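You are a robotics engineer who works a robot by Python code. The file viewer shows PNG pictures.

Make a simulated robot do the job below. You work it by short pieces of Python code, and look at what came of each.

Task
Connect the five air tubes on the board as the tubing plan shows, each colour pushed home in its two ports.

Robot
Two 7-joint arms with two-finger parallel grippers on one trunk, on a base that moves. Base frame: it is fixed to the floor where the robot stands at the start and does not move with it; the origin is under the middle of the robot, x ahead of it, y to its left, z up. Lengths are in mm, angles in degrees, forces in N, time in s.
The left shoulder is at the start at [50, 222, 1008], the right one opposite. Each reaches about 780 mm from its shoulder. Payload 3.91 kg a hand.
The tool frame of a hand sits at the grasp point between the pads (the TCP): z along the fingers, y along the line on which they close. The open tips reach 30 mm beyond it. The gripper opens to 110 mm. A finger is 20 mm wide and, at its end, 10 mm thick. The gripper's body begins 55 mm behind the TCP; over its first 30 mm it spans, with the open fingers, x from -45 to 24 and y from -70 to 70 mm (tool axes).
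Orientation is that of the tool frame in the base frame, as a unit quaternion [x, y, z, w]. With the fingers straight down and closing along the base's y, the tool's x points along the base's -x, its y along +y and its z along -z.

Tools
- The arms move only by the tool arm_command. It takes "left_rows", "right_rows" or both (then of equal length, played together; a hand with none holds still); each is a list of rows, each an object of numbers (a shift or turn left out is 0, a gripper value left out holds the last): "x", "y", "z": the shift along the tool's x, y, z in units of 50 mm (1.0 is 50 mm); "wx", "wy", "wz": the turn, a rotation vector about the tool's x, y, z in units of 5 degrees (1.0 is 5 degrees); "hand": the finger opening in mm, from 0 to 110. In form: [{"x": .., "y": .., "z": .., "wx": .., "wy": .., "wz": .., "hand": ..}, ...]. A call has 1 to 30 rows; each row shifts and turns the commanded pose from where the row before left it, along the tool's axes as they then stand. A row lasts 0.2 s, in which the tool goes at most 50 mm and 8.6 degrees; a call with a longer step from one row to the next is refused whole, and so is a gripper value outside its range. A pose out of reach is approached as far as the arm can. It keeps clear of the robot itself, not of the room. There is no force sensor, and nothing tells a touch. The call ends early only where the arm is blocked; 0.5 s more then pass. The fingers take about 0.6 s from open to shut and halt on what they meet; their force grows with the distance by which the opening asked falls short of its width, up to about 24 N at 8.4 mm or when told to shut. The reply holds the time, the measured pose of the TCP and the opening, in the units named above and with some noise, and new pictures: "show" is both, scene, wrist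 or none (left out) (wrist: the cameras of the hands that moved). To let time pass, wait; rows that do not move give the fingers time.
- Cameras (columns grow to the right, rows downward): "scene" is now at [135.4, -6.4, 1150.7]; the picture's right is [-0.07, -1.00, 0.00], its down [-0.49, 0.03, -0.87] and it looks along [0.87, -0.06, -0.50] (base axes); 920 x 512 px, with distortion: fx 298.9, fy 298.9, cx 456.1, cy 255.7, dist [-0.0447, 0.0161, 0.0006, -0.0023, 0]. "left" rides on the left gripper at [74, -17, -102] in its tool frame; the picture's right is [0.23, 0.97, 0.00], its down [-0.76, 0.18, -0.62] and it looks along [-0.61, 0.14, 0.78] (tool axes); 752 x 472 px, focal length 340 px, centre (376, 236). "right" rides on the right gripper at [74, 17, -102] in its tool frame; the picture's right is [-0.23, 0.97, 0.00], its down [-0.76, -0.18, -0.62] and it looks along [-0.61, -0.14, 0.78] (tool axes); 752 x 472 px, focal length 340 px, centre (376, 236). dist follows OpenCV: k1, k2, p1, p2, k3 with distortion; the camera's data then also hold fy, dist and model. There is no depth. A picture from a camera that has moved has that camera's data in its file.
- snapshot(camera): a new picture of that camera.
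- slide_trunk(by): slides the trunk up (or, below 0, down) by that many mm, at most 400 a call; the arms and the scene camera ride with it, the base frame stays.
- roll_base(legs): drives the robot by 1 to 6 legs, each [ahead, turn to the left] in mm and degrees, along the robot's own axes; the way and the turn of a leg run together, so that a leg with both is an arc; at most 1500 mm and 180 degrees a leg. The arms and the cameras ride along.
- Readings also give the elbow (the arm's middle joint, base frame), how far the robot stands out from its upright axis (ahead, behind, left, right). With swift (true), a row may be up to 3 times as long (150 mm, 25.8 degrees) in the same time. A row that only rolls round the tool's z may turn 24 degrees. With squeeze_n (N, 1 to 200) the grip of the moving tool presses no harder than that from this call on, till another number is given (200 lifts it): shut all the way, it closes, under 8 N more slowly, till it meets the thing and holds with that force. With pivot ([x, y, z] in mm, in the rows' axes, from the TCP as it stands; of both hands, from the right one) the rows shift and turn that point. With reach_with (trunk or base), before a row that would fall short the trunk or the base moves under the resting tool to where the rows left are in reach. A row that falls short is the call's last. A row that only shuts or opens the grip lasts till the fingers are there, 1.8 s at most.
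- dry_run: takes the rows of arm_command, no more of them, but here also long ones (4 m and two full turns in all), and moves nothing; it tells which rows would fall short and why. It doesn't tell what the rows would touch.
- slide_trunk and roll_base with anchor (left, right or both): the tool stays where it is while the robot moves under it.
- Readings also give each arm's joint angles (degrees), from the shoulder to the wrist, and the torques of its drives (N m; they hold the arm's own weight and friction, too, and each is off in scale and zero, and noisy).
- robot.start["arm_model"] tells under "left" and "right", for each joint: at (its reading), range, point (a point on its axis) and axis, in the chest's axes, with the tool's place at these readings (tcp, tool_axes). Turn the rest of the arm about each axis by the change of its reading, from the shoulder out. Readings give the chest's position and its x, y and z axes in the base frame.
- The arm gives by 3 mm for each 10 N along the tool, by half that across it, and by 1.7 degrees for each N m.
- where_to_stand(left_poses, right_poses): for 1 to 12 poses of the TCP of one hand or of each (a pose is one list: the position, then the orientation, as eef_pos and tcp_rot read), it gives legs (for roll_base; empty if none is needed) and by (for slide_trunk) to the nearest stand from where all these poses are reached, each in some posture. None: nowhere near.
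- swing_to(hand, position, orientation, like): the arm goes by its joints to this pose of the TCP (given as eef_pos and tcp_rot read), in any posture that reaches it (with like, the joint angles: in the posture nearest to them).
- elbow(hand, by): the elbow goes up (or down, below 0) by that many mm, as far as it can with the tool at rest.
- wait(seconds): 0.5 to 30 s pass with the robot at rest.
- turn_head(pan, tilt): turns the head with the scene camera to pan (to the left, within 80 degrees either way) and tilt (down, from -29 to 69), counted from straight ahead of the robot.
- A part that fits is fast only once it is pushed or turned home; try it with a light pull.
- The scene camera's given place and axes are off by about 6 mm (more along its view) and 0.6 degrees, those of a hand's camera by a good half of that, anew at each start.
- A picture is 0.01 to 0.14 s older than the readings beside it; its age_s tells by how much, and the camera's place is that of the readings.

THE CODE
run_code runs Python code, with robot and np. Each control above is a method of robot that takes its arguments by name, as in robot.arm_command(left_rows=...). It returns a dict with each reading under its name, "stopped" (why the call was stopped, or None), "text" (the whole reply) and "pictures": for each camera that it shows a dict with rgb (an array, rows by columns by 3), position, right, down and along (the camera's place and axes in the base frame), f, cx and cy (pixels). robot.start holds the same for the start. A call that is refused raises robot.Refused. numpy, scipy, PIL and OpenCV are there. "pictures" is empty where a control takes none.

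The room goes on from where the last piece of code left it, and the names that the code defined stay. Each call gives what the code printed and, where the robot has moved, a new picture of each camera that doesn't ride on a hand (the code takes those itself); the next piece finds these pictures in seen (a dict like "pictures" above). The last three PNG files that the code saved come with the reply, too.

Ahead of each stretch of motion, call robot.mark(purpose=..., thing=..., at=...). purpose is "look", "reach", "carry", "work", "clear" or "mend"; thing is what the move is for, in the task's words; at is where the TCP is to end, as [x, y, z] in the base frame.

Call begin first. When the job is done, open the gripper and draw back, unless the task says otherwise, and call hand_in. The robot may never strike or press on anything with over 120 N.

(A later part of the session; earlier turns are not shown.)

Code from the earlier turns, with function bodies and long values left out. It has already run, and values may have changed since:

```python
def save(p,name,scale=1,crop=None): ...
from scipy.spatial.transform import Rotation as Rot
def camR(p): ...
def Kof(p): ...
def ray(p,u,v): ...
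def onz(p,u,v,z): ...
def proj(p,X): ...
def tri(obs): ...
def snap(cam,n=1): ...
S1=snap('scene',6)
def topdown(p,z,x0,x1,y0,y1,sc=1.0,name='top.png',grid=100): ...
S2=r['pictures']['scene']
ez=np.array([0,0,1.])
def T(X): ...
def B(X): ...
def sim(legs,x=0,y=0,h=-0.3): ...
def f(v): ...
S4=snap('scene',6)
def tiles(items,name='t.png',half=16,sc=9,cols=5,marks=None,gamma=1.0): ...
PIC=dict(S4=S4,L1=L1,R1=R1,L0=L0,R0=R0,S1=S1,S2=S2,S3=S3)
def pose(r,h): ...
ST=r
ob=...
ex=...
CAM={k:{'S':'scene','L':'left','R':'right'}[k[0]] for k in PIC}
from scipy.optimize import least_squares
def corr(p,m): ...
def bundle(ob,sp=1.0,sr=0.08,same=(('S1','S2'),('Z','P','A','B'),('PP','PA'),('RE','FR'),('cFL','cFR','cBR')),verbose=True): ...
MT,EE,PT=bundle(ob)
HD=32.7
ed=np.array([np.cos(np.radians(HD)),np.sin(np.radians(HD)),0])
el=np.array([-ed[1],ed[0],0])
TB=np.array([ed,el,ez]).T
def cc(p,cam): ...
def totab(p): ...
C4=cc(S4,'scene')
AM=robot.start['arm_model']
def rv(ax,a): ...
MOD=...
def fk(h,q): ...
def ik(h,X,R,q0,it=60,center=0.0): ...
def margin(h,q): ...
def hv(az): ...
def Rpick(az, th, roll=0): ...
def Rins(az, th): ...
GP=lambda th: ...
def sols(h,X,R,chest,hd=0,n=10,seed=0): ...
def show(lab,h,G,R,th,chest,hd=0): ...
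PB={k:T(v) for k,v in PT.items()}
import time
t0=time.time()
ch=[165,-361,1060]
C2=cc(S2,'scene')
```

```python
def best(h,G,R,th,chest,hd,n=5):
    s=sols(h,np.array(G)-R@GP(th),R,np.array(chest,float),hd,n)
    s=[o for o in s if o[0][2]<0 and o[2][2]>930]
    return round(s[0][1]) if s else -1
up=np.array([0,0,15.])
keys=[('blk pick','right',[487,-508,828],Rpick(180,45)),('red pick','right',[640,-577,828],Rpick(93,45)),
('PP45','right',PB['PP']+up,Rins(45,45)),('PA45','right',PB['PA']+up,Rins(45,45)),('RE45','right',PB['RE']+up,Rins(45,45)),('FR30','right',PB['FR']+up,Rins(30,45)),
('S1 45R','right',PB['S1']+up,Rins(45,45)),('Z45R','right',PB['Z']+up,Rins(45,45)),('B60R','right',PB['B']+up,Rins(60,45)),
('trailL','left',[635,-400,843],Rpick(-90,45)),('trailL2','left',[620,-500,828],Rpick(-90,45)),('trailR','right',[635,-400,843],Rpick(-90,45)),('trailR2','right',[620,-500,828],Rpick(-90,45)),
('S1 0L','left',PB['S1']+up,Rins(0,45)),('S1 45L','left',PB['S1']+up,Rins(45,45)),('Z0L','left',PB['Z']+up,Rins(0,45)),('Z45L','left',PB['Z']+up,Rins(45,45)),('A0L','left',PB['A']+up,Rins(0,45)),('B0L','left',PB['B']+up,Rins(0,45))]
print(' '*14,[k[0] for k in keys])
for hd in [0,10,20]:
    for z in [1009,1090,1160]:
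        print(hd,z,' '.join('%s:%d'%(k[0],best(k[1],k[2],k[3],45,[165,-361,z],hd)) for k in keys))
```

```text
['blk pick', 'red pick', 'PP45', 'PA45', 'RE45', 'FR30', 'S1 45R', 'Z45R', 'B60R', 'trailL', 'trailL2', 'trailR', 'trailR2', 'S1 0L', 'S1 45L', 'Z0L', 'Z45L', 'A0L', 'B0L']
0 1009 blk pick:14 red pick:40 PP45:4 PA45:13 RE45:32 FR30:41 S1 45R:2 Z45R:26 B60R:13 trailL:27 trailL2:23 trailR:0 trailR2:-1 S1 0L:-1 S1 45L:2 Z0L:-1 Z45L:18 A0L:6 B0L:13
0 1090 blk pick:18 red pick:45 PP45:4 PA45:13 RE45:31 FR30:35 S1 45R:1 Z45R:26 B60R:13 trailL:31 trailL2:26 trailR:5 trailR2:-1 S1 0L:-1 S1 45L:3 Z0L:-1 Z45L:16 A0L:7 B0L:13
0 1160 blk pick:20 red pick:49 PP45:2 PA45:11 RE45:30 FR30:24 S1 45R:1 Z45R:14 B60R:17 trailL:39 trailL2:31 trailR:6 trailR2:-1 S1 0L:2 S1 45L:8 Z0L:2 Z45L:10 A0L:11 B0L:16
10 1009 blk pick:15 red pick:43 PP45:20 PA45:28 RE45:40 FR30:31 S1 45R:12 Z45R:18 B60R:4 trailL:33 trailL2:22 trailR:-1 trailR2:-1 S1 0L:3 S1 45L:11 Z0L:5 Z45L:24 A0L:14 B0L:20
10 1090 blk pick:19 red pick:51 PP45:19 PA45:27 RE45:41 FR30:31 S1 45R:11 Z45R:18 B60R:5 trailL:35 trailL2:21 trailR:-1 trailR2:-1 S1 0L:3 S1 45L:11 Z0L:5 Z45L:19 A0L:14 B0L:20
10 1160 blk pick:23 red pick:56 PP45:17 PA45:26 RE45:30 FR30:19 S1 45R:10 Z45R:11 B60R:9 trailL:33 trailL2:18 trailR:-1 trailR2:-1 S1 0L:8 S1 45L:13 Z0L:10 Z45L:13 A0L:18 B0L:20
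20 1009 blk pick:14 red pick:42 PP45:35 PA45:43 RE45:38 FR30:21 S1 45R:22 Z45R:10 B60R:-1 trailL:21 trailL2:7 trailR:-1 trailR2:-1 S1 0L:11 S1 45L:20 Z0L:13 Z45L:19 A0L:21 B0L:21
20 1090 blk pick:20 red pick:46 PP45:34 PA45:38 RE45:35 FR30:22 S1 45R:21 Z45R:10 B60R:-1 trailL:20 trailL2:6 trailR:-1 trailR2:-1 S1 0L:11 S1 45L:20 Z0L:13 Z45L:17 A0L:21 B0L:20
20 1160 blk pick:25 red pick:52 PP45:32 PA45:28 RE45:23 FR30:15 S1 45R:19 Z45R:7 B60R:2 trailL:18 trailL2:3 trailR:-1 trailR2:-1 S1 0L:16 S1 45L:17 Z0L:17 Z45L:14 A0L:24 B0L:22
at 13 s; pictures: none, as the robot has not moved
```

```python
from scipy.interpolate import PchipInterpolator, CubicSpline
from scipy.spatial.transform import RotationSpline
CMD={}; LOG=[]
def meas(h,r=None):
    X,R=pose(r or ST,h); return T(X),TB.T@R
def sync(h=None):
    for k in ([h] if h else ['left','right']): CMD[k]=meas(k)
def curve(start,wps,vmax=40,wmax=7.5,piv=np.zeros(3),ease=True,nmin=1):
    """start,wps: (TCP,R) in table frame; smooth curve of the point piv; returns list of poses"""
    Ps=[start]+list(wps); G=np.array([X+R@piv for X,R in Ps]); Rs=Rot.from_matrix(np.array([R for X,R in Ps]))
    seg=[max(np.linalg.norm(G[i+1]-G[i])/vmax,np.degrees((Rs[i].inv()*Rs[i+1]).magnitude())/wmax,1e-3) for i in range(len(wps))]
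    t=np.r_[0,np.cumsum(seg)]
    if len(wps)==1: fp=lambda s: G[0]+np.outer(s/t[-1],G[1]-G[0])
    else: fp=PchipInterpolator(t,G)
    fr=RotationSpline(t,Rs)
    s=np.linspace(0,t[-1],600); Gs=fp(s); Rr=fr(s); Xs=Gs-Rr.apply(piv)
    c=np.r_[0,np.cumsum(np.maximum(np.linalg.norm(np.diff(Xs,axis=0),axis=1)/vmax,np.degrees((Rr[:-1].inv()*Rr[1:]).magnitude())/wmax)+1e-9)]
    L=c[-1]
    n=max(int(np.ceil(L+(1.6 if ease else 0))),nmin)
    w=np.ones(n)
    if ease and n>=4: w[0]=w[-1]=0.4; w[1]=w[-2]=0.8
    u=np.cumsum(w)/w.sum()*L; si=np.interp(u,c,s); si[-1]=t[-1]
    Ro=fr(si).as_matrix(); Go=fp(si)
    return [(Go[i]-Ro[i]@piv,Ro[i]) for i in range(n)]
def torows(start,poses,hand=None):
    rows=[];X,R=start
    for i,(X2,R2) in enumerate(poses):
        d=R.T@(X2-X)/50; w=np.degrees(Rot.from_matrix(R.T@R2).as_rotvec())/5
        row=dict(zip(['x','y','z','wx','wy','wz'],[float(v) for v in np.r_[d,w]]))
        if hand is not None:
            v=hand[i] if np.ndim(hand) else hand
            if v is not None: row['hand']=float(v)
        rows.append(row); X,R=X2,R2
    return rows
def rep(h):
    X,R=meas(h); Xc,Rc=CMD[h]
    print(h,'TCP',X,'err',X-Xc,np.degrees(Rot.from_matrix(R@Rc.T).as_rotvec()).round(2),'w',ST[h+'_gripper_width'],'q',np.round(ST[h+'_joint angles']),'elbow',T(ST[h+'_elbow']).round())
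def play(dry=False,hands={},**paths):
    global ST
    kw={k:paths.pop(k) for k in list(paths) if k not in('left','right')}
    n=max(len(v) for v in paths.values()); rows={}
    for h,ps in paths.items():
        rr=torows(CMD[h],ps,hands.get(h)); rows[h+'_rows']=rr+[{'x':0.0}]*(n-len(rr))
    if dry:
        if n>30:
            k=int(np.ceil(n/30)); rows={h+'_rows':torows(CMD[h],(list(ps)+[ps[-1]]*(n-len(ps)))[::-1][::k][::-1]) for h,ps in paths.items()}
        r=robot.dry_run(**rows); print('DRY',n,r['text']); return r
    for i in range(0,n,30):
        r=robot.arm_command(**{k:v[i:i+30] for k,v in rows.items()},**kw); ST=r
        if r['stopped']:
            print('STOPPED',r['stopped']); print(r['text']); break
    for h,ps in paths.items():
        CMD[h]=ps[-1]; rep(h)
        if r['stopped']: sync(h)
    LOG.append(r); print('t',r['t'],'chest',T(r['chest position']))
    return r
def mark(purpose,thing,X): robot.mark(purpose=purpose,thing=thing,at=[round(float(v),1) for v in B(X)])
def at(G,R,gp): return (np.array(G,float)-R@gp,R)
def simq(h,poses,q0=None):
    ch=T(ST['chest position']); Rc=TB.T@np.array(ST['chest axes']).T; q=np.array(q0 if q0 is not None else ST[h+'_joint angles']); out=[]
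    for X,R in poses:
        q,ep,er,P=ik(h,Rc.T@(X-ch),Rc.T@R,q,20,0.1); out.append(np.r_[q,margin(h,q).min(),ep,er,Rc@P[3]+ch])
    return np.array(out).round().astype(int)
robot.mark(purpose='reach',thing='black air tube',at=B([555,-473,1081]).tolist())
r=robot.slide_trunk(by=70)
r=robot.roll_base(legs=[[0,10]]); ST=r; sync(); rep('left');rep('right'); print(r['robot x, y, heading'],T(r['chest position']))
```

```text
left TCP [ 558.  -109.6 1028.5] err [0. 0. 0.] [0. 0. 0.] w 110.0 q [  91.   40.  -65.  100.   96. -115.   62.] elbow [ 383.   82. 1093.]
right TCP [ 552.  -474.2 1079.6] err [0. 0. 0.] [0. 0. 0.] w 110.2 q [ 104.   44.  -68.  110.  -68.  115. -108.] elbow [ 500. -727. 1142.]
[336.6, -215.8, 42.5] [ 164.6 -361.3 1080.3]
at 16 s; pictures: scene
```

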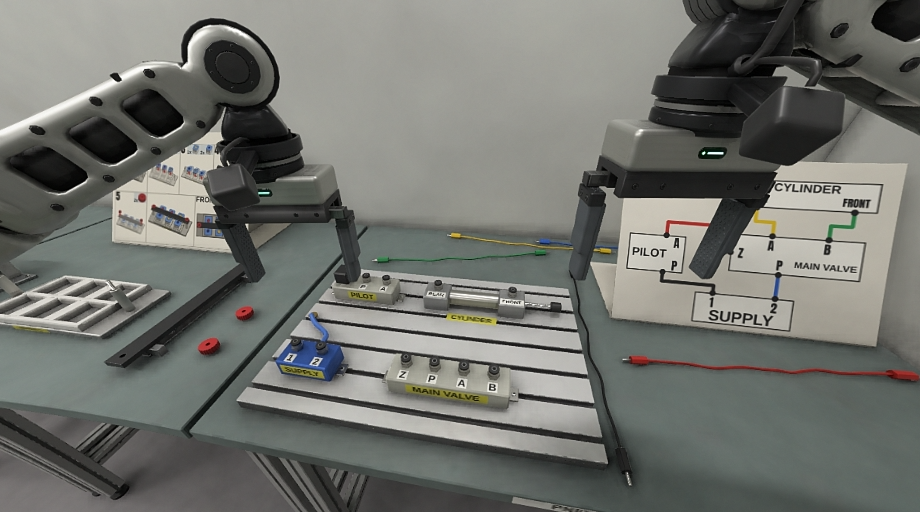

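```python
from scipy.ndimage import map_coordinates
from scipy.optimize import minimize
PORTS=['S1','S2','Z','P','A','B','PP','PA','RE','FR']
NOM={}
for h,sg in [('left',-1),('right',1)]:
    al=np.array([-0.607,-sg*0.1417,0.7818]); al/=np.linalg.norm(al); ri=np.array([-sg*0.2272,0.9738,0]); ri-=al*(ri@al); ri/=np.linalg.norm(ri)
    NOM[h]=(np.array([74,17*sg,-102.]),np.array([ri,np.cross(al,ri),al]).T)
def fromtcp(p,h,X,R):
    q=dict(p); q['given']={k:p[k] for k in ['position','right','down','along']}; q['tcp']=(X,R)
    q['position']=X+R@NOM[h][0]; q['right'],q['down'],q['along']=(R@NOM[h][1]).T; return q
def shot(cam,name,n=4):
    p=snap(cam,n)
    if cam!='scene':
        X,R=pose(ST,cam); p=fromtcp(p,cam,X,R)
        print(name,'given-vs-tcp',(p['given']['position']-p['position'])@R,np.degrees(Rot.from_matrix(camR(p).T@camR(p['given'])).as_rotvec()).round(2))
    PIC[name]=p; CAM[name]=cam; return p
def V(name):  # calibrated camera in table frame
    return totab(corr(PIC[name],MT[CAM[name]]))
def findport(name,port,X=None,search=3):
    p=V(name); g=p['rgb'].astype(float).mean(2); X=PB[port] if X is None else X
    rs=np.arange(0.5,6.3,0.35); an=np.linspace(0,2*np.pi,40,endpoint=False)
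    off=np.stack([np.outer(rs,np.cos(an)),np.outer(rs,np.sin(an)),np.zeros((len(rs),len(an)))],-1).reshape(-1,3)
    u0=proj(p,X); 
    if not(0<u0[0]<g.shape[1] and 0<u0[1]<g.shape[0]) or (X-p['position'])@p['along']<20: return None
    duv=proj(p,X+off)-u0; Jx=proj(p,X+[1,0,0])-u0; Jy=proj(p,X+[0,1,0])-u0
    def cost(c):
        uv=u0+duv+c[0]*Jx+c[1]*Jy; v=map_coordinates(g,[uv[:,1],uv[:,0]],order=1,mode='nearest').reshape(len(rs),-1)
        return v.var(1).mean()/(v.var()+4)
    cs=[(cost((a,b)),a,b) for a in np.arange(-search,search+.1,0.5) for b in np.arange(-search,search+.1,0.5)]
    s=minimize(cost,min(cs)[1:],method='Nelder-Mead',options=dict(xatol=0.01,fatol=1e-4,initial_simplex=np.array(min(cs)[1:])+np.array([[0,0],[.3,0],[0,.3]])))
    return proj(p,X+[s.x[0],s.x[1],0]),s.x,s.fun
def addports(name,ports=PORTS,thr=0.3,show=True,search=3):
    it=[]
    for n in ports:
        o=findport(name,n,search=search)
        if o is None: continue
        print(name,n,o[1].round(2).tolist(),round(o[2],2),end=' | ')
        if o[2]<thr: ob.setdefault(name,{})[n]=tuple(o[0]); it.append((PIC[name],*o[0],name+':'+n))
    print(); return it
S5=shot('scene','S5');L2=shot('left','L2');R2=shot('right','R2')
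for k,h,r in [('L0','left',robot.start),('R0','right',robot.start)]: PIC[k]=fromtcp(PIC[k],h,*pose(r,h))
for k,h,r in [('L1','left',dict(left_eef_pos=[596.7,169.5,959.0],left_tcp_rot=[-0.282,0.959,0,0])),('R1','right',dict(right_eef_pos=[734.1,-168.0,1011.4],right_tcp_rot=[-0.281,0.96,0,0.001]))]: PIC[k]=fromtcp(PIC[k],h,*pose(r,h))
it=addports('S5')+addports('L2')+addports('R2')
tiles(it,'t.png',16,7,6)
save(L2,'l.png',1.5);save(R2,'r.png',1.5)
```

```text
L2 given-vs-tcp [ 1.3 -1.6 -0.1] [-0.  -0.1  0. ]
R2 given-vs-tcp [-0.1 -0.3 -0.1] [0. 0. 0.]
S5 S1 [0.75, 0.57] 0.26 | S5 S2 [0.56, 0.51] 0.16 | S5 Z [0.66, 0.19] 0.11 | S5 P [0.02, 0.05] 0.11 | S5 A [0.56, -0.31] 0.11 | S5 B [0.4, -0.22] 0.07 | S5 PP [-0.5, 0.04] 0.6 | S5 PA [-0.38, -0.18] 0.34 | S5 RE [-1.01, -0.52] 0.37 | S5 FR [0.15, -0.36] 0.43 | 
L2 S1 [-0.34, 2.63] 0.02 | L2 S2 [-0.36, 2.42] 0.02 | L2 Z [-0.08, 1.95] 0.02 | L2 PP [-0.85, 2.34] 0.1 | L2 PA [-0.13, 2.42] 0.09 | L2 RE [1.79, 0.0] 0.32 | 
R2 Z [0.29, -0.42] 0.04 | R2 P [-0.16, -0.59] 0.04 | R2 A [0.55, -0.74] 0.03 | R2 B [0.24, -0.6] 0.02 | R2 PP [-0.68, -0.51] 0.37 | R2 PA [-0.03, -0.99] 0.34 | R2 RE [5.02, 4.85] 0.03 | R2 FR [-1.29, -1.12] 0.19 |
at 16 s; pictures: t.png, l.png, r.png
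```

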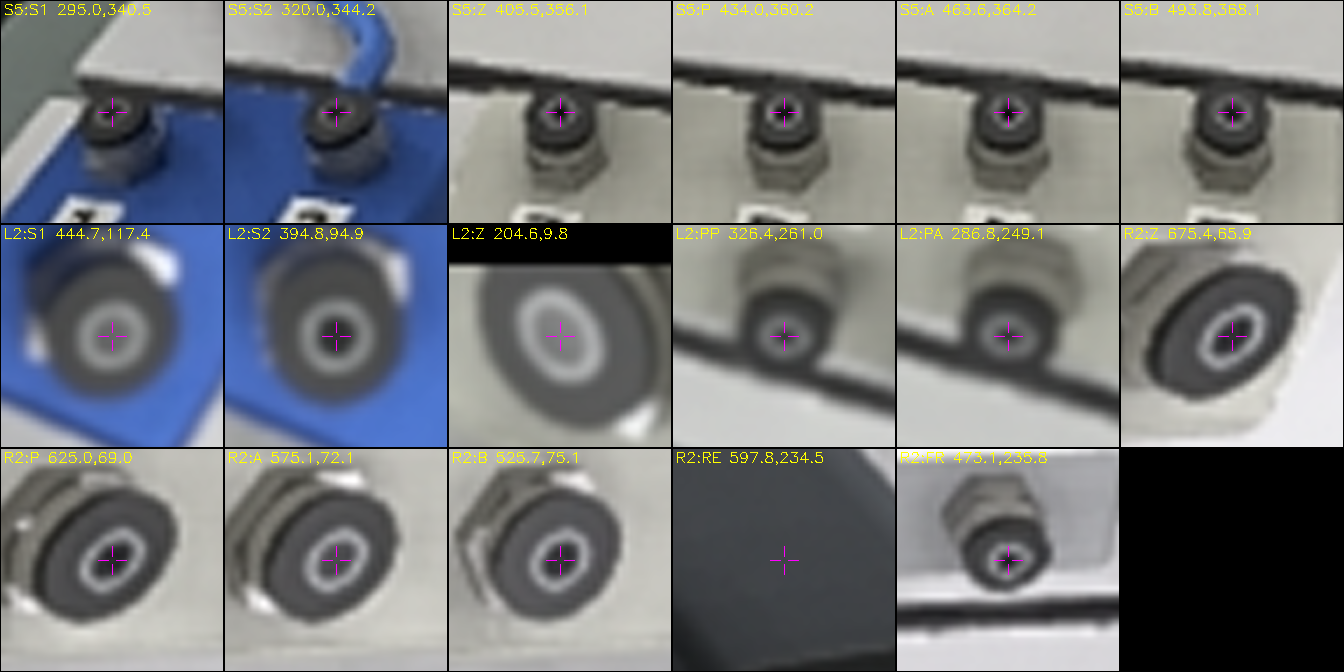

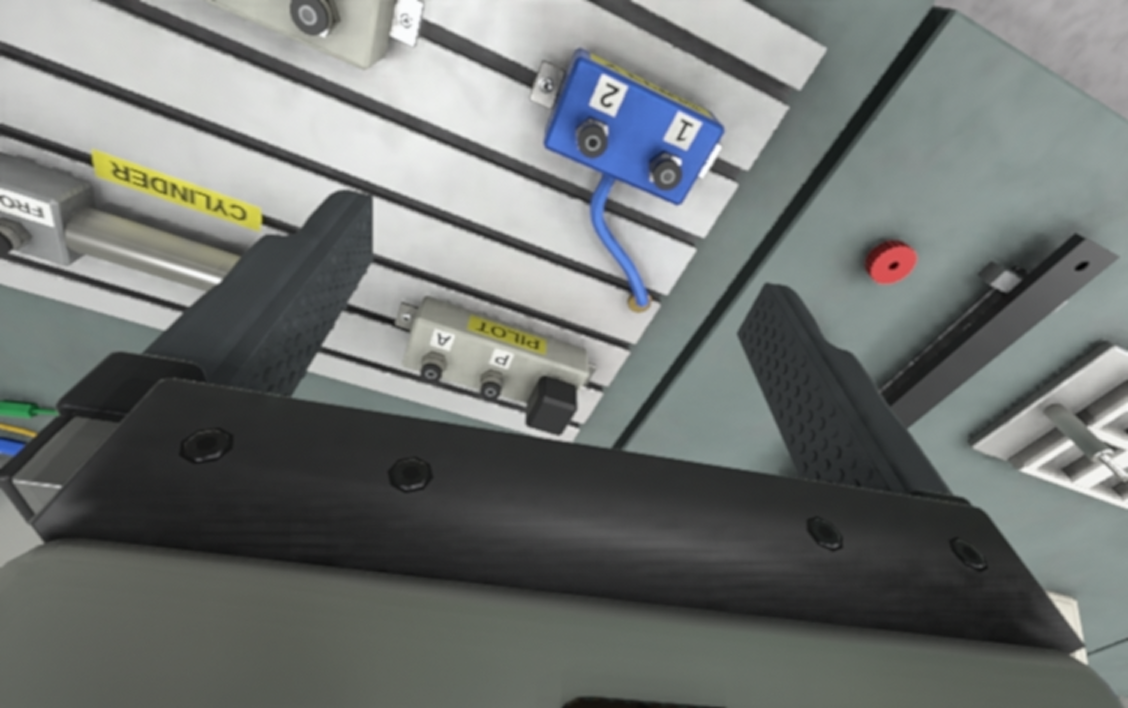

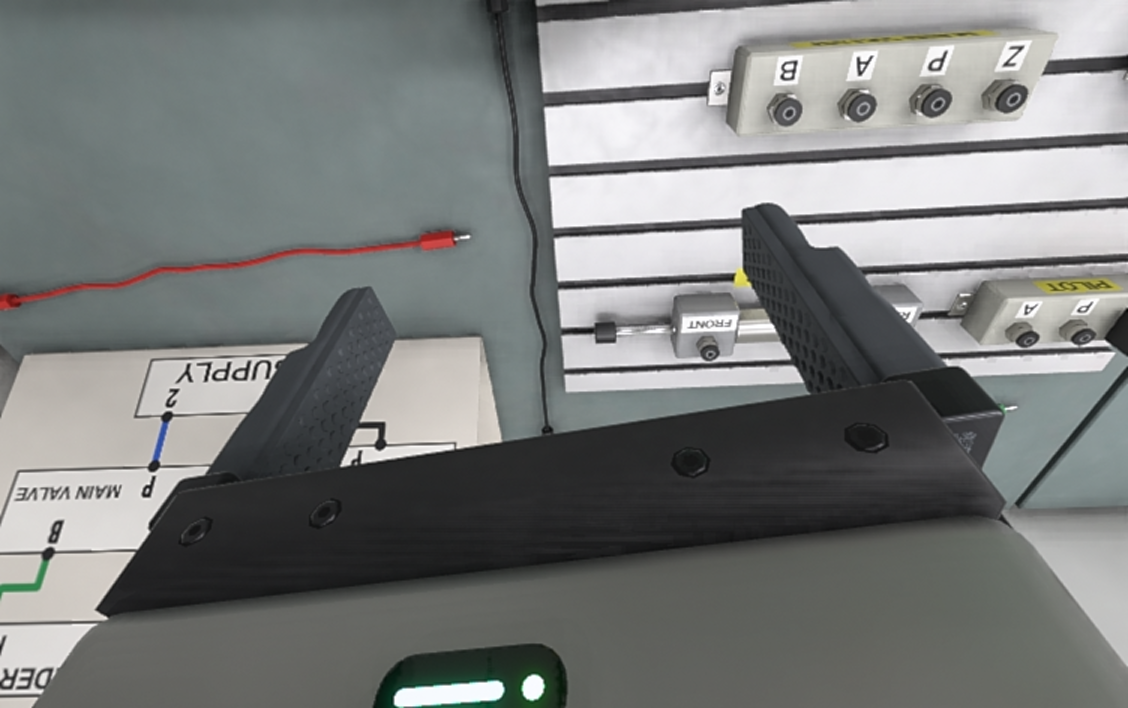

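```python
del ob['R2']['RE']
for k in ['L0','L1','R0','R1']:
    for n in list(ob[k]):
        if n in PORTS and not(k=='L1' and n=='P') and n!='RE':
            o=findport(k,n,search=4); print(k,n,np.array(ob[k][n])-o[0],round(o[2],2))
            if o[2]<0.15: ob[k][n]=tuple(o[0])
def usegiven(flag):
    for k,p in PIC.items():
        if 'tcp' in p:
            if flag: p.update(p['given'])
            else:
                X,R=p['tcp']; h=CAM[k]; p['position']=X+R@NOM[h][0]; p['right'],p['down'],p['along']=(R@NOM[h][1]).T
np.set_printoptions(precision=2,suppress=True,linewidth=170)
for flag in [True,False]:
    usegiven(flag); MT,EE,PT=bundle(ob,sp=0.7,sr=0.06,verbose=False); print(flag,MT); print({k:v.round(1).tolist()[:3] for k,v in EE.items()}); print({n:T(PT[n]).round(1).tolist() for n in PORTS})
def toolcam(h,img=None):
    p=dict(position=NOM[h][0],f=339.7,cx=376.,cy=236.); p['right'],p['down'],p['along']=NOM[h][1].T; p=corr(p,MT[h])
    if img is not None: p['rgb']=img['rgb']
    return p
it=[]
for h,p in [('left',L2),('right',R2)]:
    q=toolcam(h,p)
    for y in (-55,55):
        poly=proj(q,[[10,y,0],[10,y,30],[-10,y,30],[-10,y,0]]); c=proj(q,[0,y,27]); it.append((q,*c,h,[poly]))
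tiles(it,'t.png',36,8,2,gamma=0.6)
```

```text
L0 S1 [-0.1 -0.1] 0.04
L0 S2 [0.1 0.1] 0.11
L1 S1 [ 0.2 -0.1] 0.08
L1 S2 [-0.1 -0. ] 0.02
L1 Z [-0.1 -0.1] 0.0
R0 Z [-0.2 -0.3] 0.18
R1 B [ 0.  -0.1] 0.03
R1 A [-0.  -0.7] 0.03
True {'scene': array([ 3.32, -0.45,  1.36,  0.27,  0.11,  0.38]), 'left': array([-1.21,  0.79,  2.54, -0.27, -0.01, -0.09]), 'right': array([ 1.49, -0.63, -3.94, -0.02,  0.13, -0.12])}
{'S4': [0.1, 0.4, -0.0], 'L1': [0.2, -0.6, 0.6], 'R1': [-0.3, 0.2, 0.1], 'L0': [0.2, 0.5, -1.0], 'R0': [0.1, -0.2, -0.0], 'S1': [0.2, -0.2, -0.0], 'S2': [-0.2, -0.1, -0.1], 'S3': [0.1, -0.3, 0.0], 'S5': [-0.1, 0.2, 0.1], 'L2': [-0.5, 0.1, 0.5], 'R2': [0.3, -0.1, -0.3]}
{'S1': [551.3, -61.4, 882.1], 'S2': [551.3, -101.4, 882.1], 'Z': [551.2, -228.5, 882.4], 'P': [551.4, -268.4, 882.4], 'A': [551.2, -308.4, 882.4], 'B': [551.2, -348.5, 882.4], 'PP': [720.8, -96.9, 882.5], 'PA': [720.7, -136.7, 882.5], 'RE': [721.1, -236.2, 882.3], 'FR': [720.3, -371.2, 882.3]}
False {'scene': array([ 2.95, -0.51,  1.46,  0.23,  0.12,  0.39]), 'left': array([-2.28,  0.21,  3.74, -0.1 , -0.07, -0.1 ]), 'right': array([ 1.91, -0.95, -3.91, -0.  ,  0.13, -0.16])}
{'S4': [0.2, 0.3, 0.1], 'L1': [0.2, -0.2, 0.2], 'R1': [0.2, -0.4, -0.3], 'L0': [-0.1, -0.1, 0.4], 'R0': [-0.0, -0.2, 0.1], 'S1': [0.2, -0.2, -0.2], 'S2': [-0.3, 0.0, -0.2], 'S3': [0.1, -0.3, 0.0], 'S5': [-0.0, 0.1, 0.3], 'L2': [-0.4, 0.2, -0.4], 'R2': [0.1, 0.5, 0.0]}
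{'S1': [551.8, -61.2, 881.9], 'S2': [551.7, -101.1, 881.9], 'Z': [551.6, -228.1, 881.9], 'P': [551.8, -268.1, 881.9], 'A': [551.7, -308.1, 881.9], 'B': [551.7, -348.2, 881.9], 'PP': [720.6, -96.8, 882.1], 'PA': [720.6, -136.4, 882.1], 'RE': [722.2, -235.8, 881.6], 'FR': [721.0, -370.9, 881.6]}
at 16 s; pictures: t.png
```

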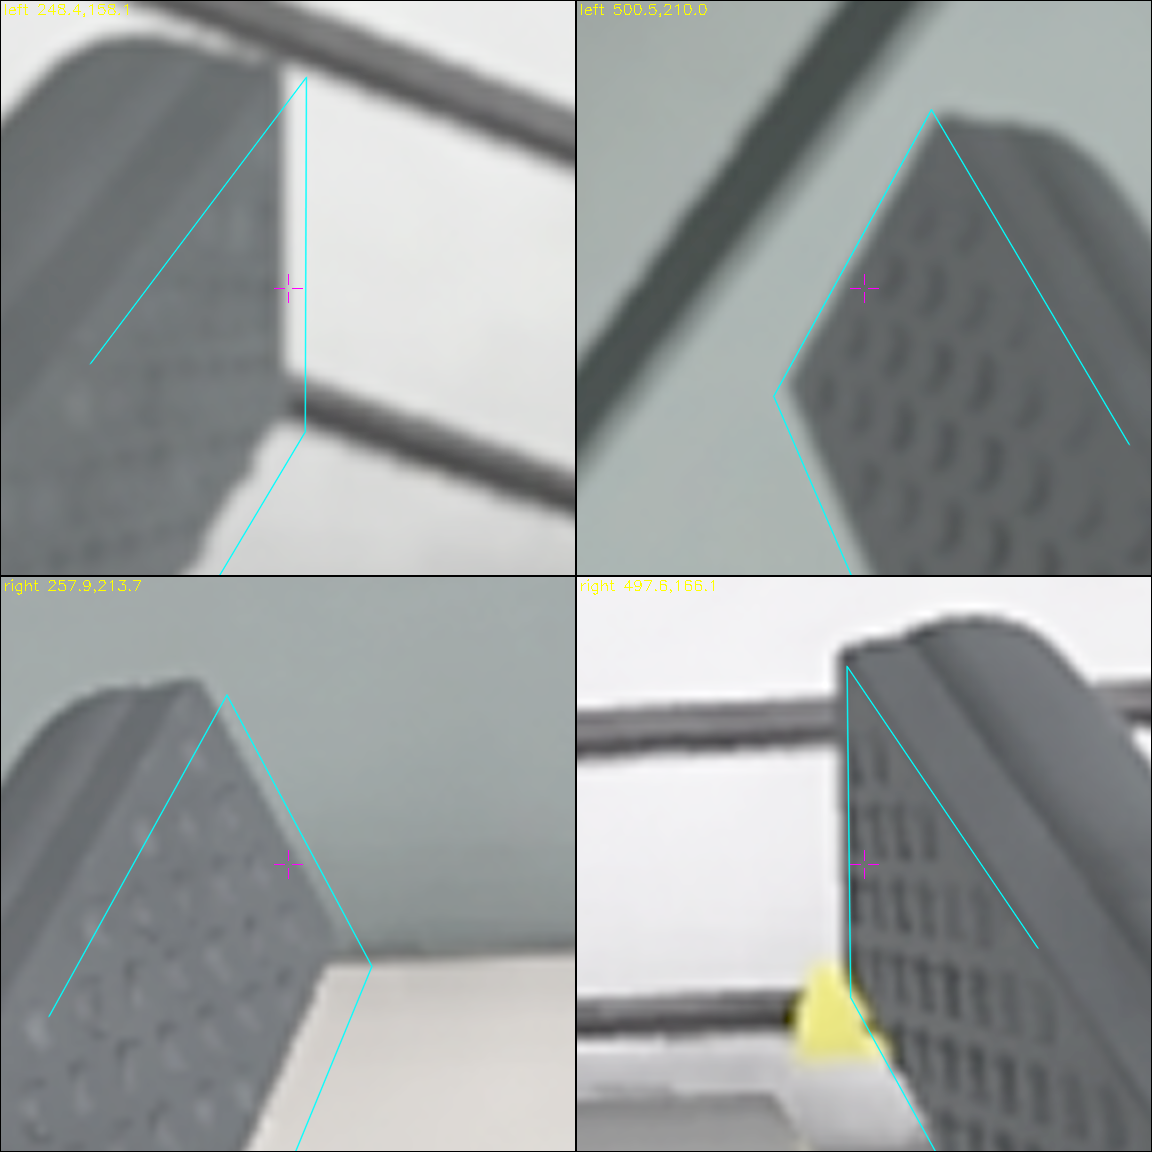

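```python
FING={'left':[((1,-1),(247.8,130.6)),((-1,-1),(247.9,174.9)),((1,1),(509.6,188.0)),((-1,1),(490.6,222.1))],
      'right':[((1,-1),(247.2,191.0)),((-1,-1),(264.2,223.8)),((1,1),(494.4,139.6)),((-1,1),(494.9,180.0))]}
def bundle2(sp=0.5,sr=0.06,verbose=True):
    global MT,EE,PT,PB,FG
    names=sorted({n for k in ob for n in ob[k]}); ks=[k for k in ob if ob[k]]; cams=['scene','left','right']
    X0=[PT[n] if n in PT else tri([(PIC[k],*ob[k][n]) for k in ks if n in ob[k]])[0] for n in names]
    x0=np.concatenate([np.ravel([MT[c] for c in cams]),np.zeros(3),np.ravel([EE.get(k,np.zeros(6)) for k in ks]),np.ravel(X0)])
    idx={k:[names.index(n) for n in ob[k]] for k in ks}; uv={k:np.array(list(ob[k].values())) for k in ks}; pi=[names.index(n) for n in PORTS]
    base={h:dict(position=NOM[h][0],f=339.7,cx=376.,cy=236.,right=NOM[h][1][:,0],down=NOM[h][1][:,1],along=NOM[h][1][:,2]) for h in NOM}
    def res(x,det=False):
        M=x[:18].reshape(3,6); F=x[18:21]; E=x[21:21+6*len(ks)].reshape(-1,6); X=x[21+6*len(ks):].reshape(-1,3); out=[];D={}
        for i,k in enumerate(ks):
            q=corr(PIC[k],M[cams.index(CAM[k])]+E[i]); e=np.atleast_2d(proj(q,X[idx[k]]))-uv[k]; out.append(e.ravel()/0.35); D[k]=np.abs(e).max().round(1)
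        for h in NOM:
            q=corr(base[h],M[cams.index(h)]); e=proj(q,[[a*(10+F[0]),b*(55.05+F[1]),30+F[2]] for (a,b),_ in FING[h]])-np.array([u for _,u in FING[h]]); out.append(e.ravel()/0.8); D[h]=np.abs(e).max().round(1)
        out.append(F/0.4)
        out.append((M/np.array([[4,4,6,.4,.4,.4],[2,2,3,.25,.25,.25],[2,2,3,.25,.25,.25]])).ravel())
        out.append((E/np.array([sp]*3+[sr]*3)).ravel())
        z=X[pi,2]; out.append((z-z.mean())/0.05)
        z=X[[names.index(n) for n in ('cFL','cFR','cBR')],2]; out.append((z-z.mean())/0.05)
        return (D,M,E,dict(zip(names,X)),F) if det else np.concatenate(out)
    s=least_squares(res,x0,x_scale='jac',loss='soft_l1',f_scale=2.0,max_nfev=15); D,M,E,PT,FG=res(s.x,True)
    MT=dict(zip(cams,M)); EE=dict(zip(ks,E)); PB={k:T(v) for k,v in PT.items()}
    if verbose:
        print('cost',round(2*s.cost,1),'F',FG); print(M); print({k:float(v) for k,v in D.items()}); print({k:v.round(1).tolist()[:3] for k,v in list(EE.items())[-8:]}); print({n:PB[n].round(1).tolist() for n in PORTS+['cFR','ktip','rtip']})
bundle2()
gp=GP(45); print(gp)
ps=curve(CMD['right'],[at([490,-509,828+75],Rpick(180,45),gp)],piv=gp)
print(simq('right',ps)[::2]); play(dry=True,right=ps);
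```

```text
cost 42.6 F [-0.31  0.37 -0.01]
[[ 2.55 -0.42  2.42  0.27  0.07  0.33]
 [-2.07  0.38  4.62 -0.11 -0.03 -0.16]
 [ 2.96 -0.18 -3.32 -0.03  0.15 -0.29]]
{'S4': 0.3, 'L1': 0.3, 'R1': 0.1, 'L0': 0.3, 'R0': 0.3, 'S1': 0.5, 'S2': 0.1, 'S3': 0.1, 'S5': 0.2, 'L2': 0.2, 'R2': 0.2, 'left': 0.7, 'right': 0.5}
{'L0': [0.0, -0.1, 0.1], 'R0': [-0.1, -0.2, 0.1], 'S1': [0.1, -0.0, -0.2], 'S2': [-0.2, -0.1, -0.2], 'S3': [-0.0, -0.1, -0.1], 'S5': [0.1, 0.1, 0.2], 'L2': [-0.4, 0.2, -0.4], 'R2': [-0.0, 0.3, 0.1]}
{'S1': [552.2, -60.8, 881.7], 'S2': [552.1, -100.7, 881.7], 'Z': [552.2, -227.6, 881.7], 'P': [552.5, -267.6, 881.7], 'A': [552.4, -307.5, 881.7], 'B': [552.5, -347.6, 881.7], 'PP': [721.1, -96.1, 881.7], 'PA': [721.1, -135.7, 881.7], 'RE': [722.4, -235.2, 881.7], 'FR': [721.7, -370.0, 881.7], 'cFR': [477.6, -485.9, 836.3], 'ktip': [463.1, -508.4, 826.5], 'rtip': [641.0, -549.6, 827.1]}
[-5.76  0.   25.76]
[[ 113   47  -82  110  -63  108 -110    7    0    0  483 -739 1168]
 [ 117   49  -97  110  -55  102 -113   13    0    0  475 -746 1173]
 [ 112   49 -105  108  -49  100 -116   15    0    0  480 -749 1154]
 [ 104   50 -109  105  -46  100 -118   15    0    0  487 -749 1125]]
DRY 8 every row is in reach
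at 16 s; pictures: scene
```

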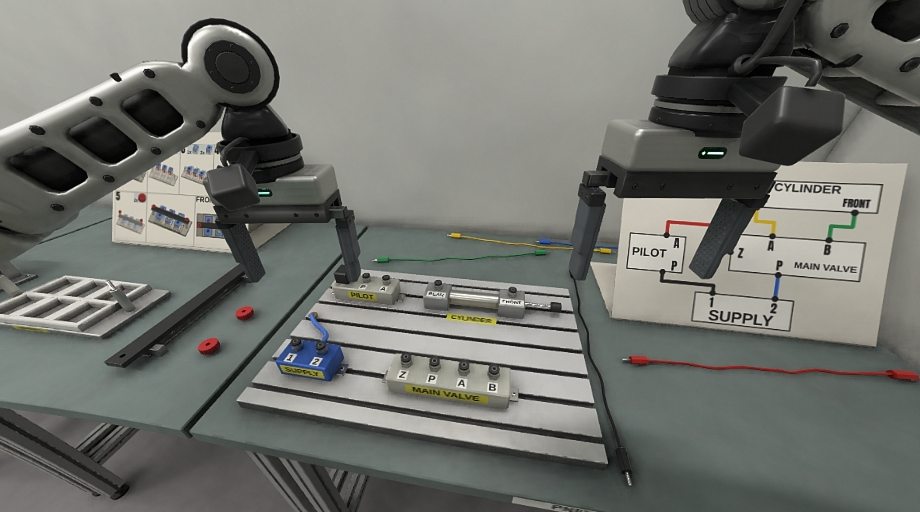

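```python
ps=curve(CMD['right'],[at([491,-510,828+55],Rpick(180,45),gp)],piv=gp)
mark('reach','black air tube',ps[-1][0])
play(right=ps,hands={'right':26})
R3=shot('right','R3'); save(R3,'r.png',2)
```

```text
right TCP [ 505.35 -510.4   905.5 ] err [ 0.21 -0.4   0.22] [-0.03  0.39  0.06] w 25.7 q [  88.   51.  -94.  103.  -52.  106. -114.] elbow [ 490. -755. 1069.]
t 17.8 chest [ 164.52 -360.87 1075.4 ]
R3 given-vs-tcp [-0.79  0.56  0.48] [-0.01  0.02  0.09]
at 18 s; pictures: scene, r.png
```

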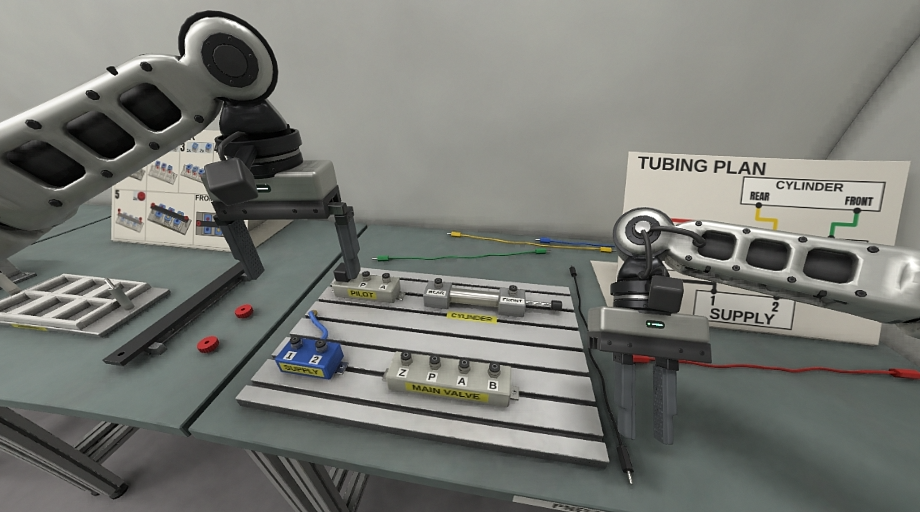

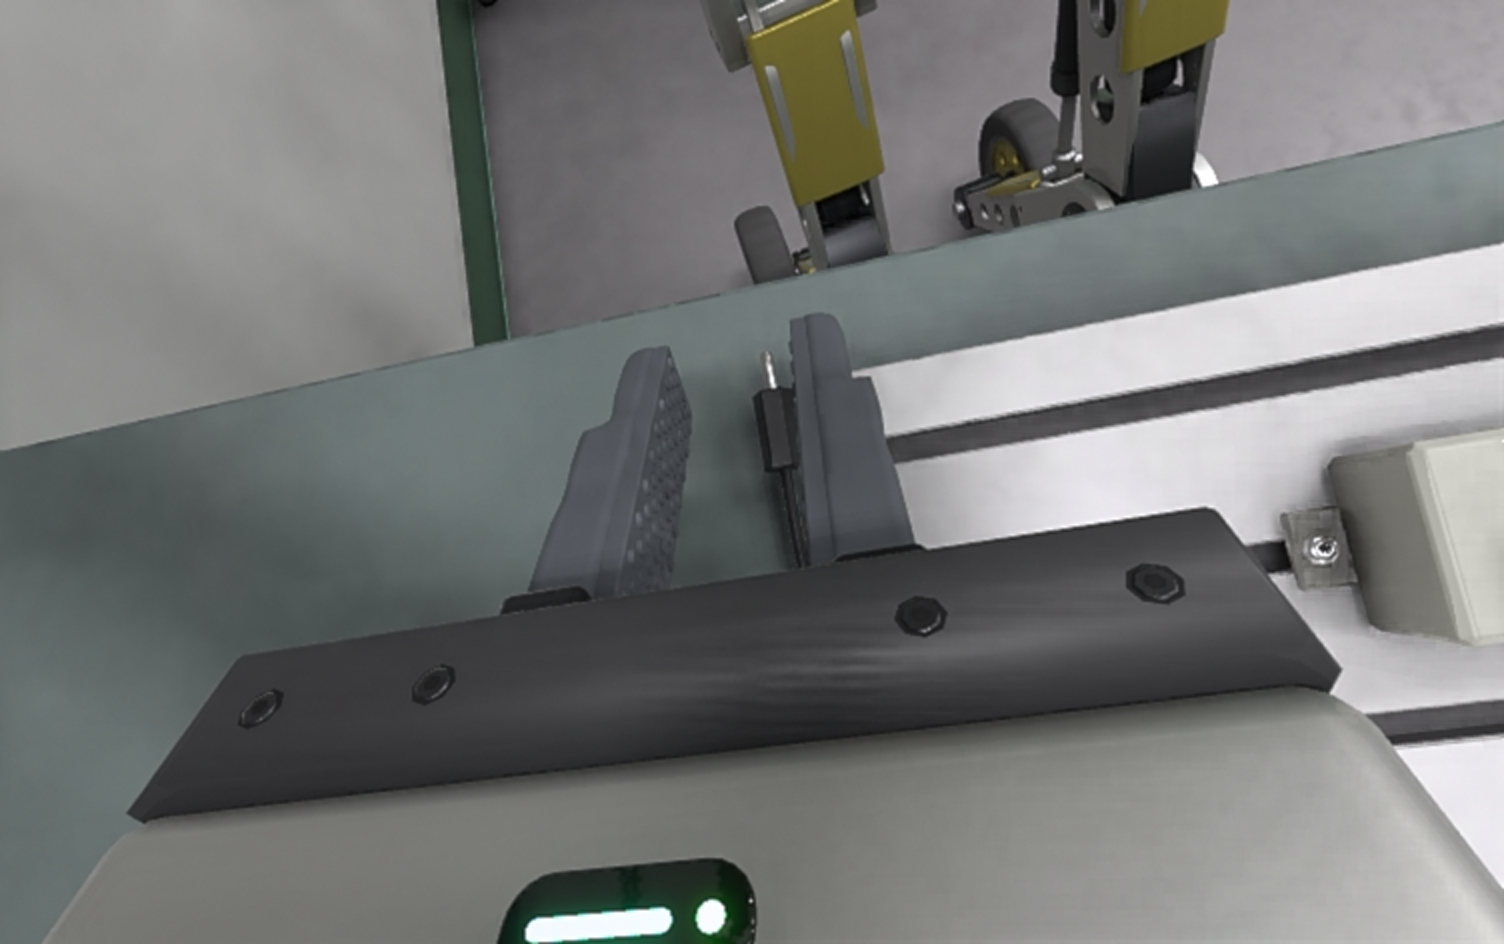

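```python
PL=dict(w=12.,L=28.,sl=14.,sr=2.0)
def plugpolys(C,s,roll=0,upv=ez):
    s=s/np.linalg.norm(s); a=np.cross(upv,s); a/=np.linalg.norm(a); b=np.cross(s,a); r=PL['w']/np.sqrt(3)
    an=np.radians(np.arange(7)*60+roll); ring=r*(np.outer(np.cos(an),a)+np.outer(np.sin(an),b))
    F=C+s*PL['L']/2; K=C-s*PL['L']/2; polys=[F+ring,K+ring]+[np.array([F+ring[i],K+ring[i]]) for i in range(6)]
    an=np.linspace(0,2*np.pi,13); c=PL['sr']*(np.outer(np.cos(an),a)+np.outer(np.sin(an),b)); tip=F+s*PL['sl']
    return polys+[tip+c,np.array([F,tip])]
def plugtile(p,C,s,roll=0,lab='',upv=ez,draw=True):
    return (p,*proj(p,np.array(C)+s*PL['sl']/2),lab,[proj(p,q) for q in plugpolys(np.array(C,float),s,roll,upv)] if draw else [])
C=np.array([491,-508.3,826.7]); s=hv(181)
p=V('R3')
tiles([plugtile(p,C,s,draw=False),plugtile(p,C,s)],'t.png',42,9,2,gamma=0.5)
tiles([plugtile(V(k),C,s,lab=k) for k in ['S4','S5','R1']],'t2.png',26,9,3,gamma=0.5)
```

```text
at 18 s; pictures: t.png, t2.png
```

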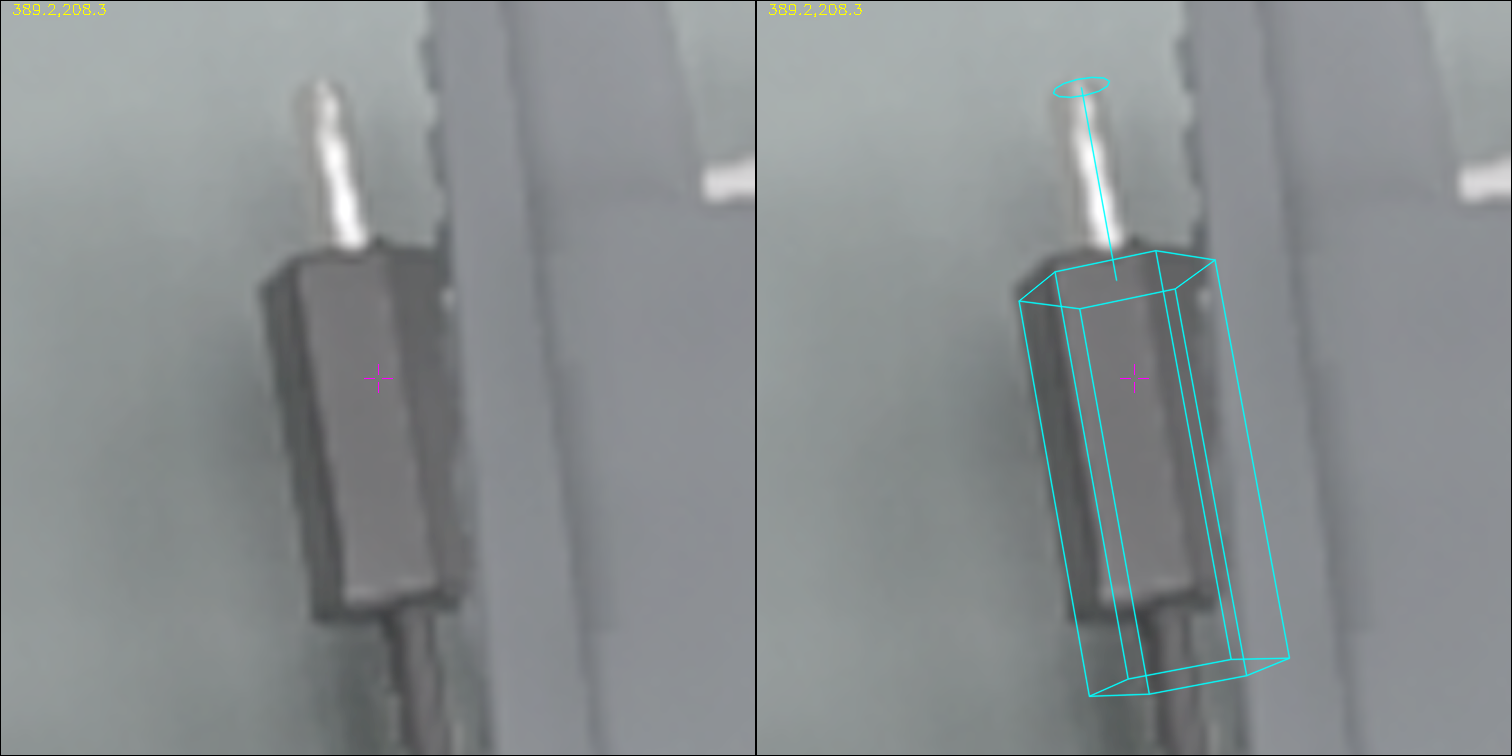

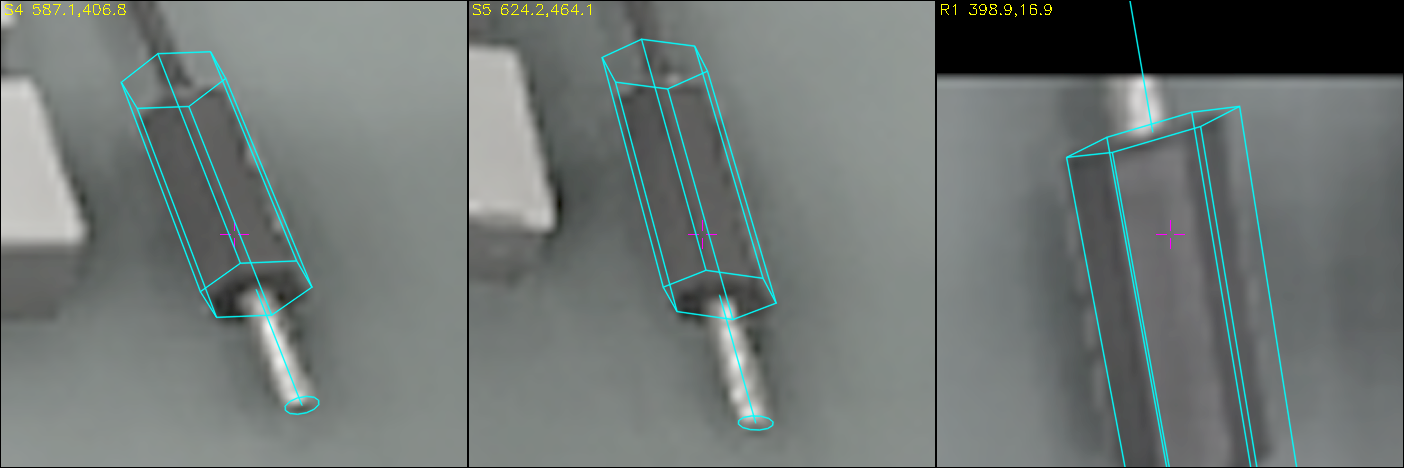

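```python
PL=dict(w=11.3,L=24.,sl=13.5,sr=2.0)
C=np.array([488.3,-508.7,826.6]); s=hv(181.5)
tiles([plugtile(V('R3'),C,s)]+[plugtile(V(k),C,s,lab=k) for k in ['R1']],'t.png',42,9,2,gamma=0.5)
tiles([plugtile(V(k),C,s,lab=k) for k in ['S4','S5']]+[plugtile(V(k),[642.5,-575,826.6],hv(93),lab=k) for k in ['R1','R2','S4','S5']],'t2.png',26,9,3,gamma=0.6)
```

```text
at 18 s; pictures: t.png, t2.png
```

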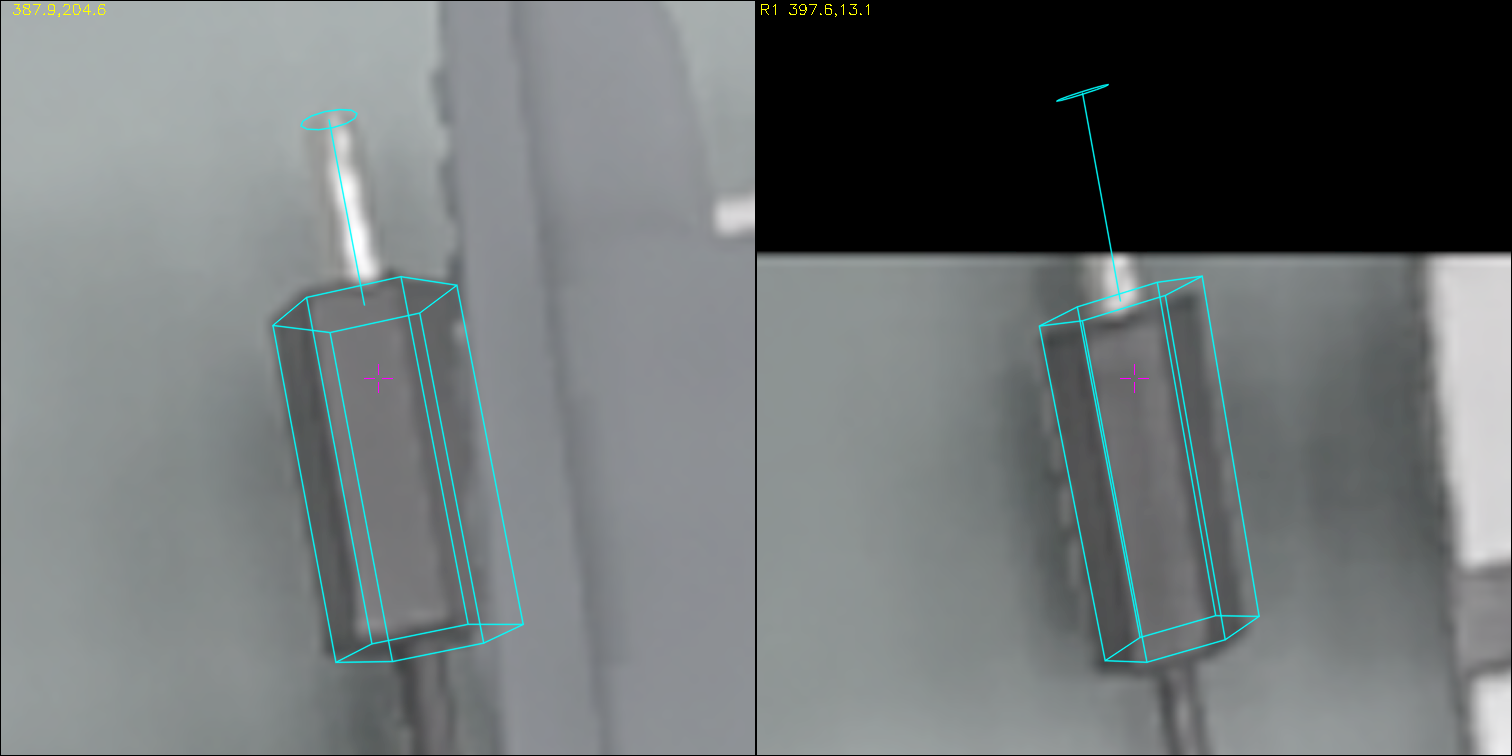

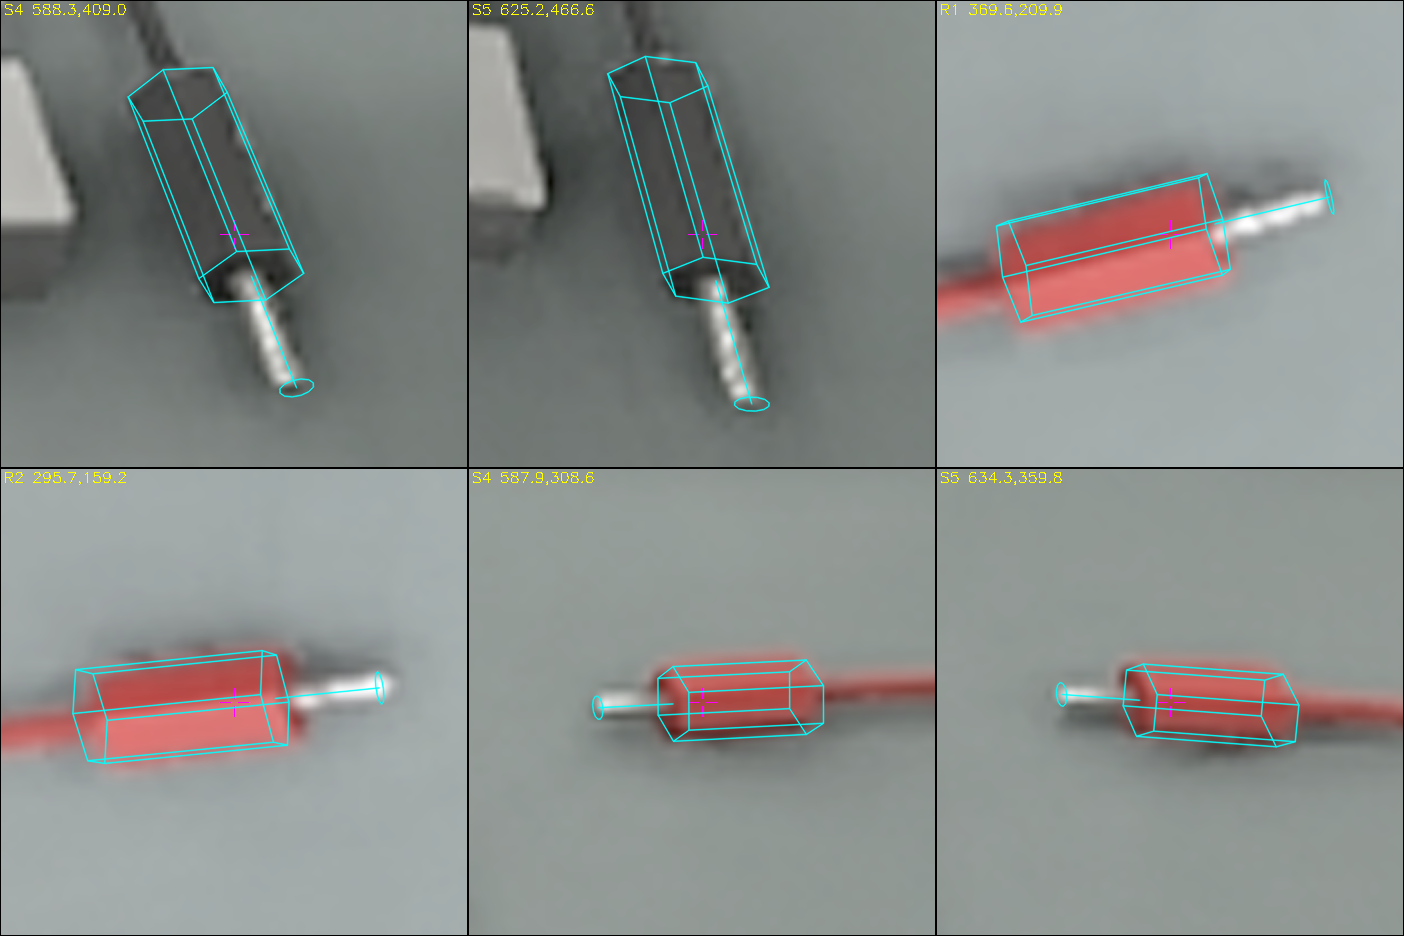

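```python
PL=dict(w=11.8,L=24.,sl=13.5,sr=2.0)
def grip(h,w,**kw):
    global ST
    ST=robot.arm_command(**{h+'_rows':[{'hand':float(w)}]},**kw); rep(h)
tgt=at([491,-509.2,827.3],Rpick(181,45),gp)
ps=curve(CMD['right'],[tgt],vmax=18,piv=gp)
mark('reach','black air tube',tgt[0])
play(right=ps,hands={'right':22})
R4=shot('right','R4',2)
grip('right',0)
R5=shot('right','R5',3)
X,R=meas('right'); print('corner',X+R@[-10,0,30])
tiles([(R4,366,215),(R5,366,215)],'t.png',70,5,2,gamma=0.6)
```

```text
right TCP [ 505.23 -509.85  850.5 ] err [ 0.09 -0.9   0.92] [ 0.16  0.16 -0.03] w 21.7 q [  82.   50.  -96.  101.  -59.  102. -119.] elbow [ 491. -747. 1042.]
t 19.1 chest [ 164.57 -360.79 1075.4 ]
R4 given-vs-tcp [0.57 0.52 0.35] [-0.14 -0.07 -0.06]
right TCP [ 505.12 -510.02  850.6 ] err [-0.02 -1.07  1.02] [ 0.16  0.16 -0.03] w 12.3 q [  82.   50.  -96.  101.  -59.  102. -119.] elbow [ 491. -747. 1041.]
R5 given-vs-tcp [0.57 0.52 0.35] [-0.15 -0.07 -0.04]
corner [ 490.91 -510.18  822.35]
at 20 s; pictures: scene, t.png
```

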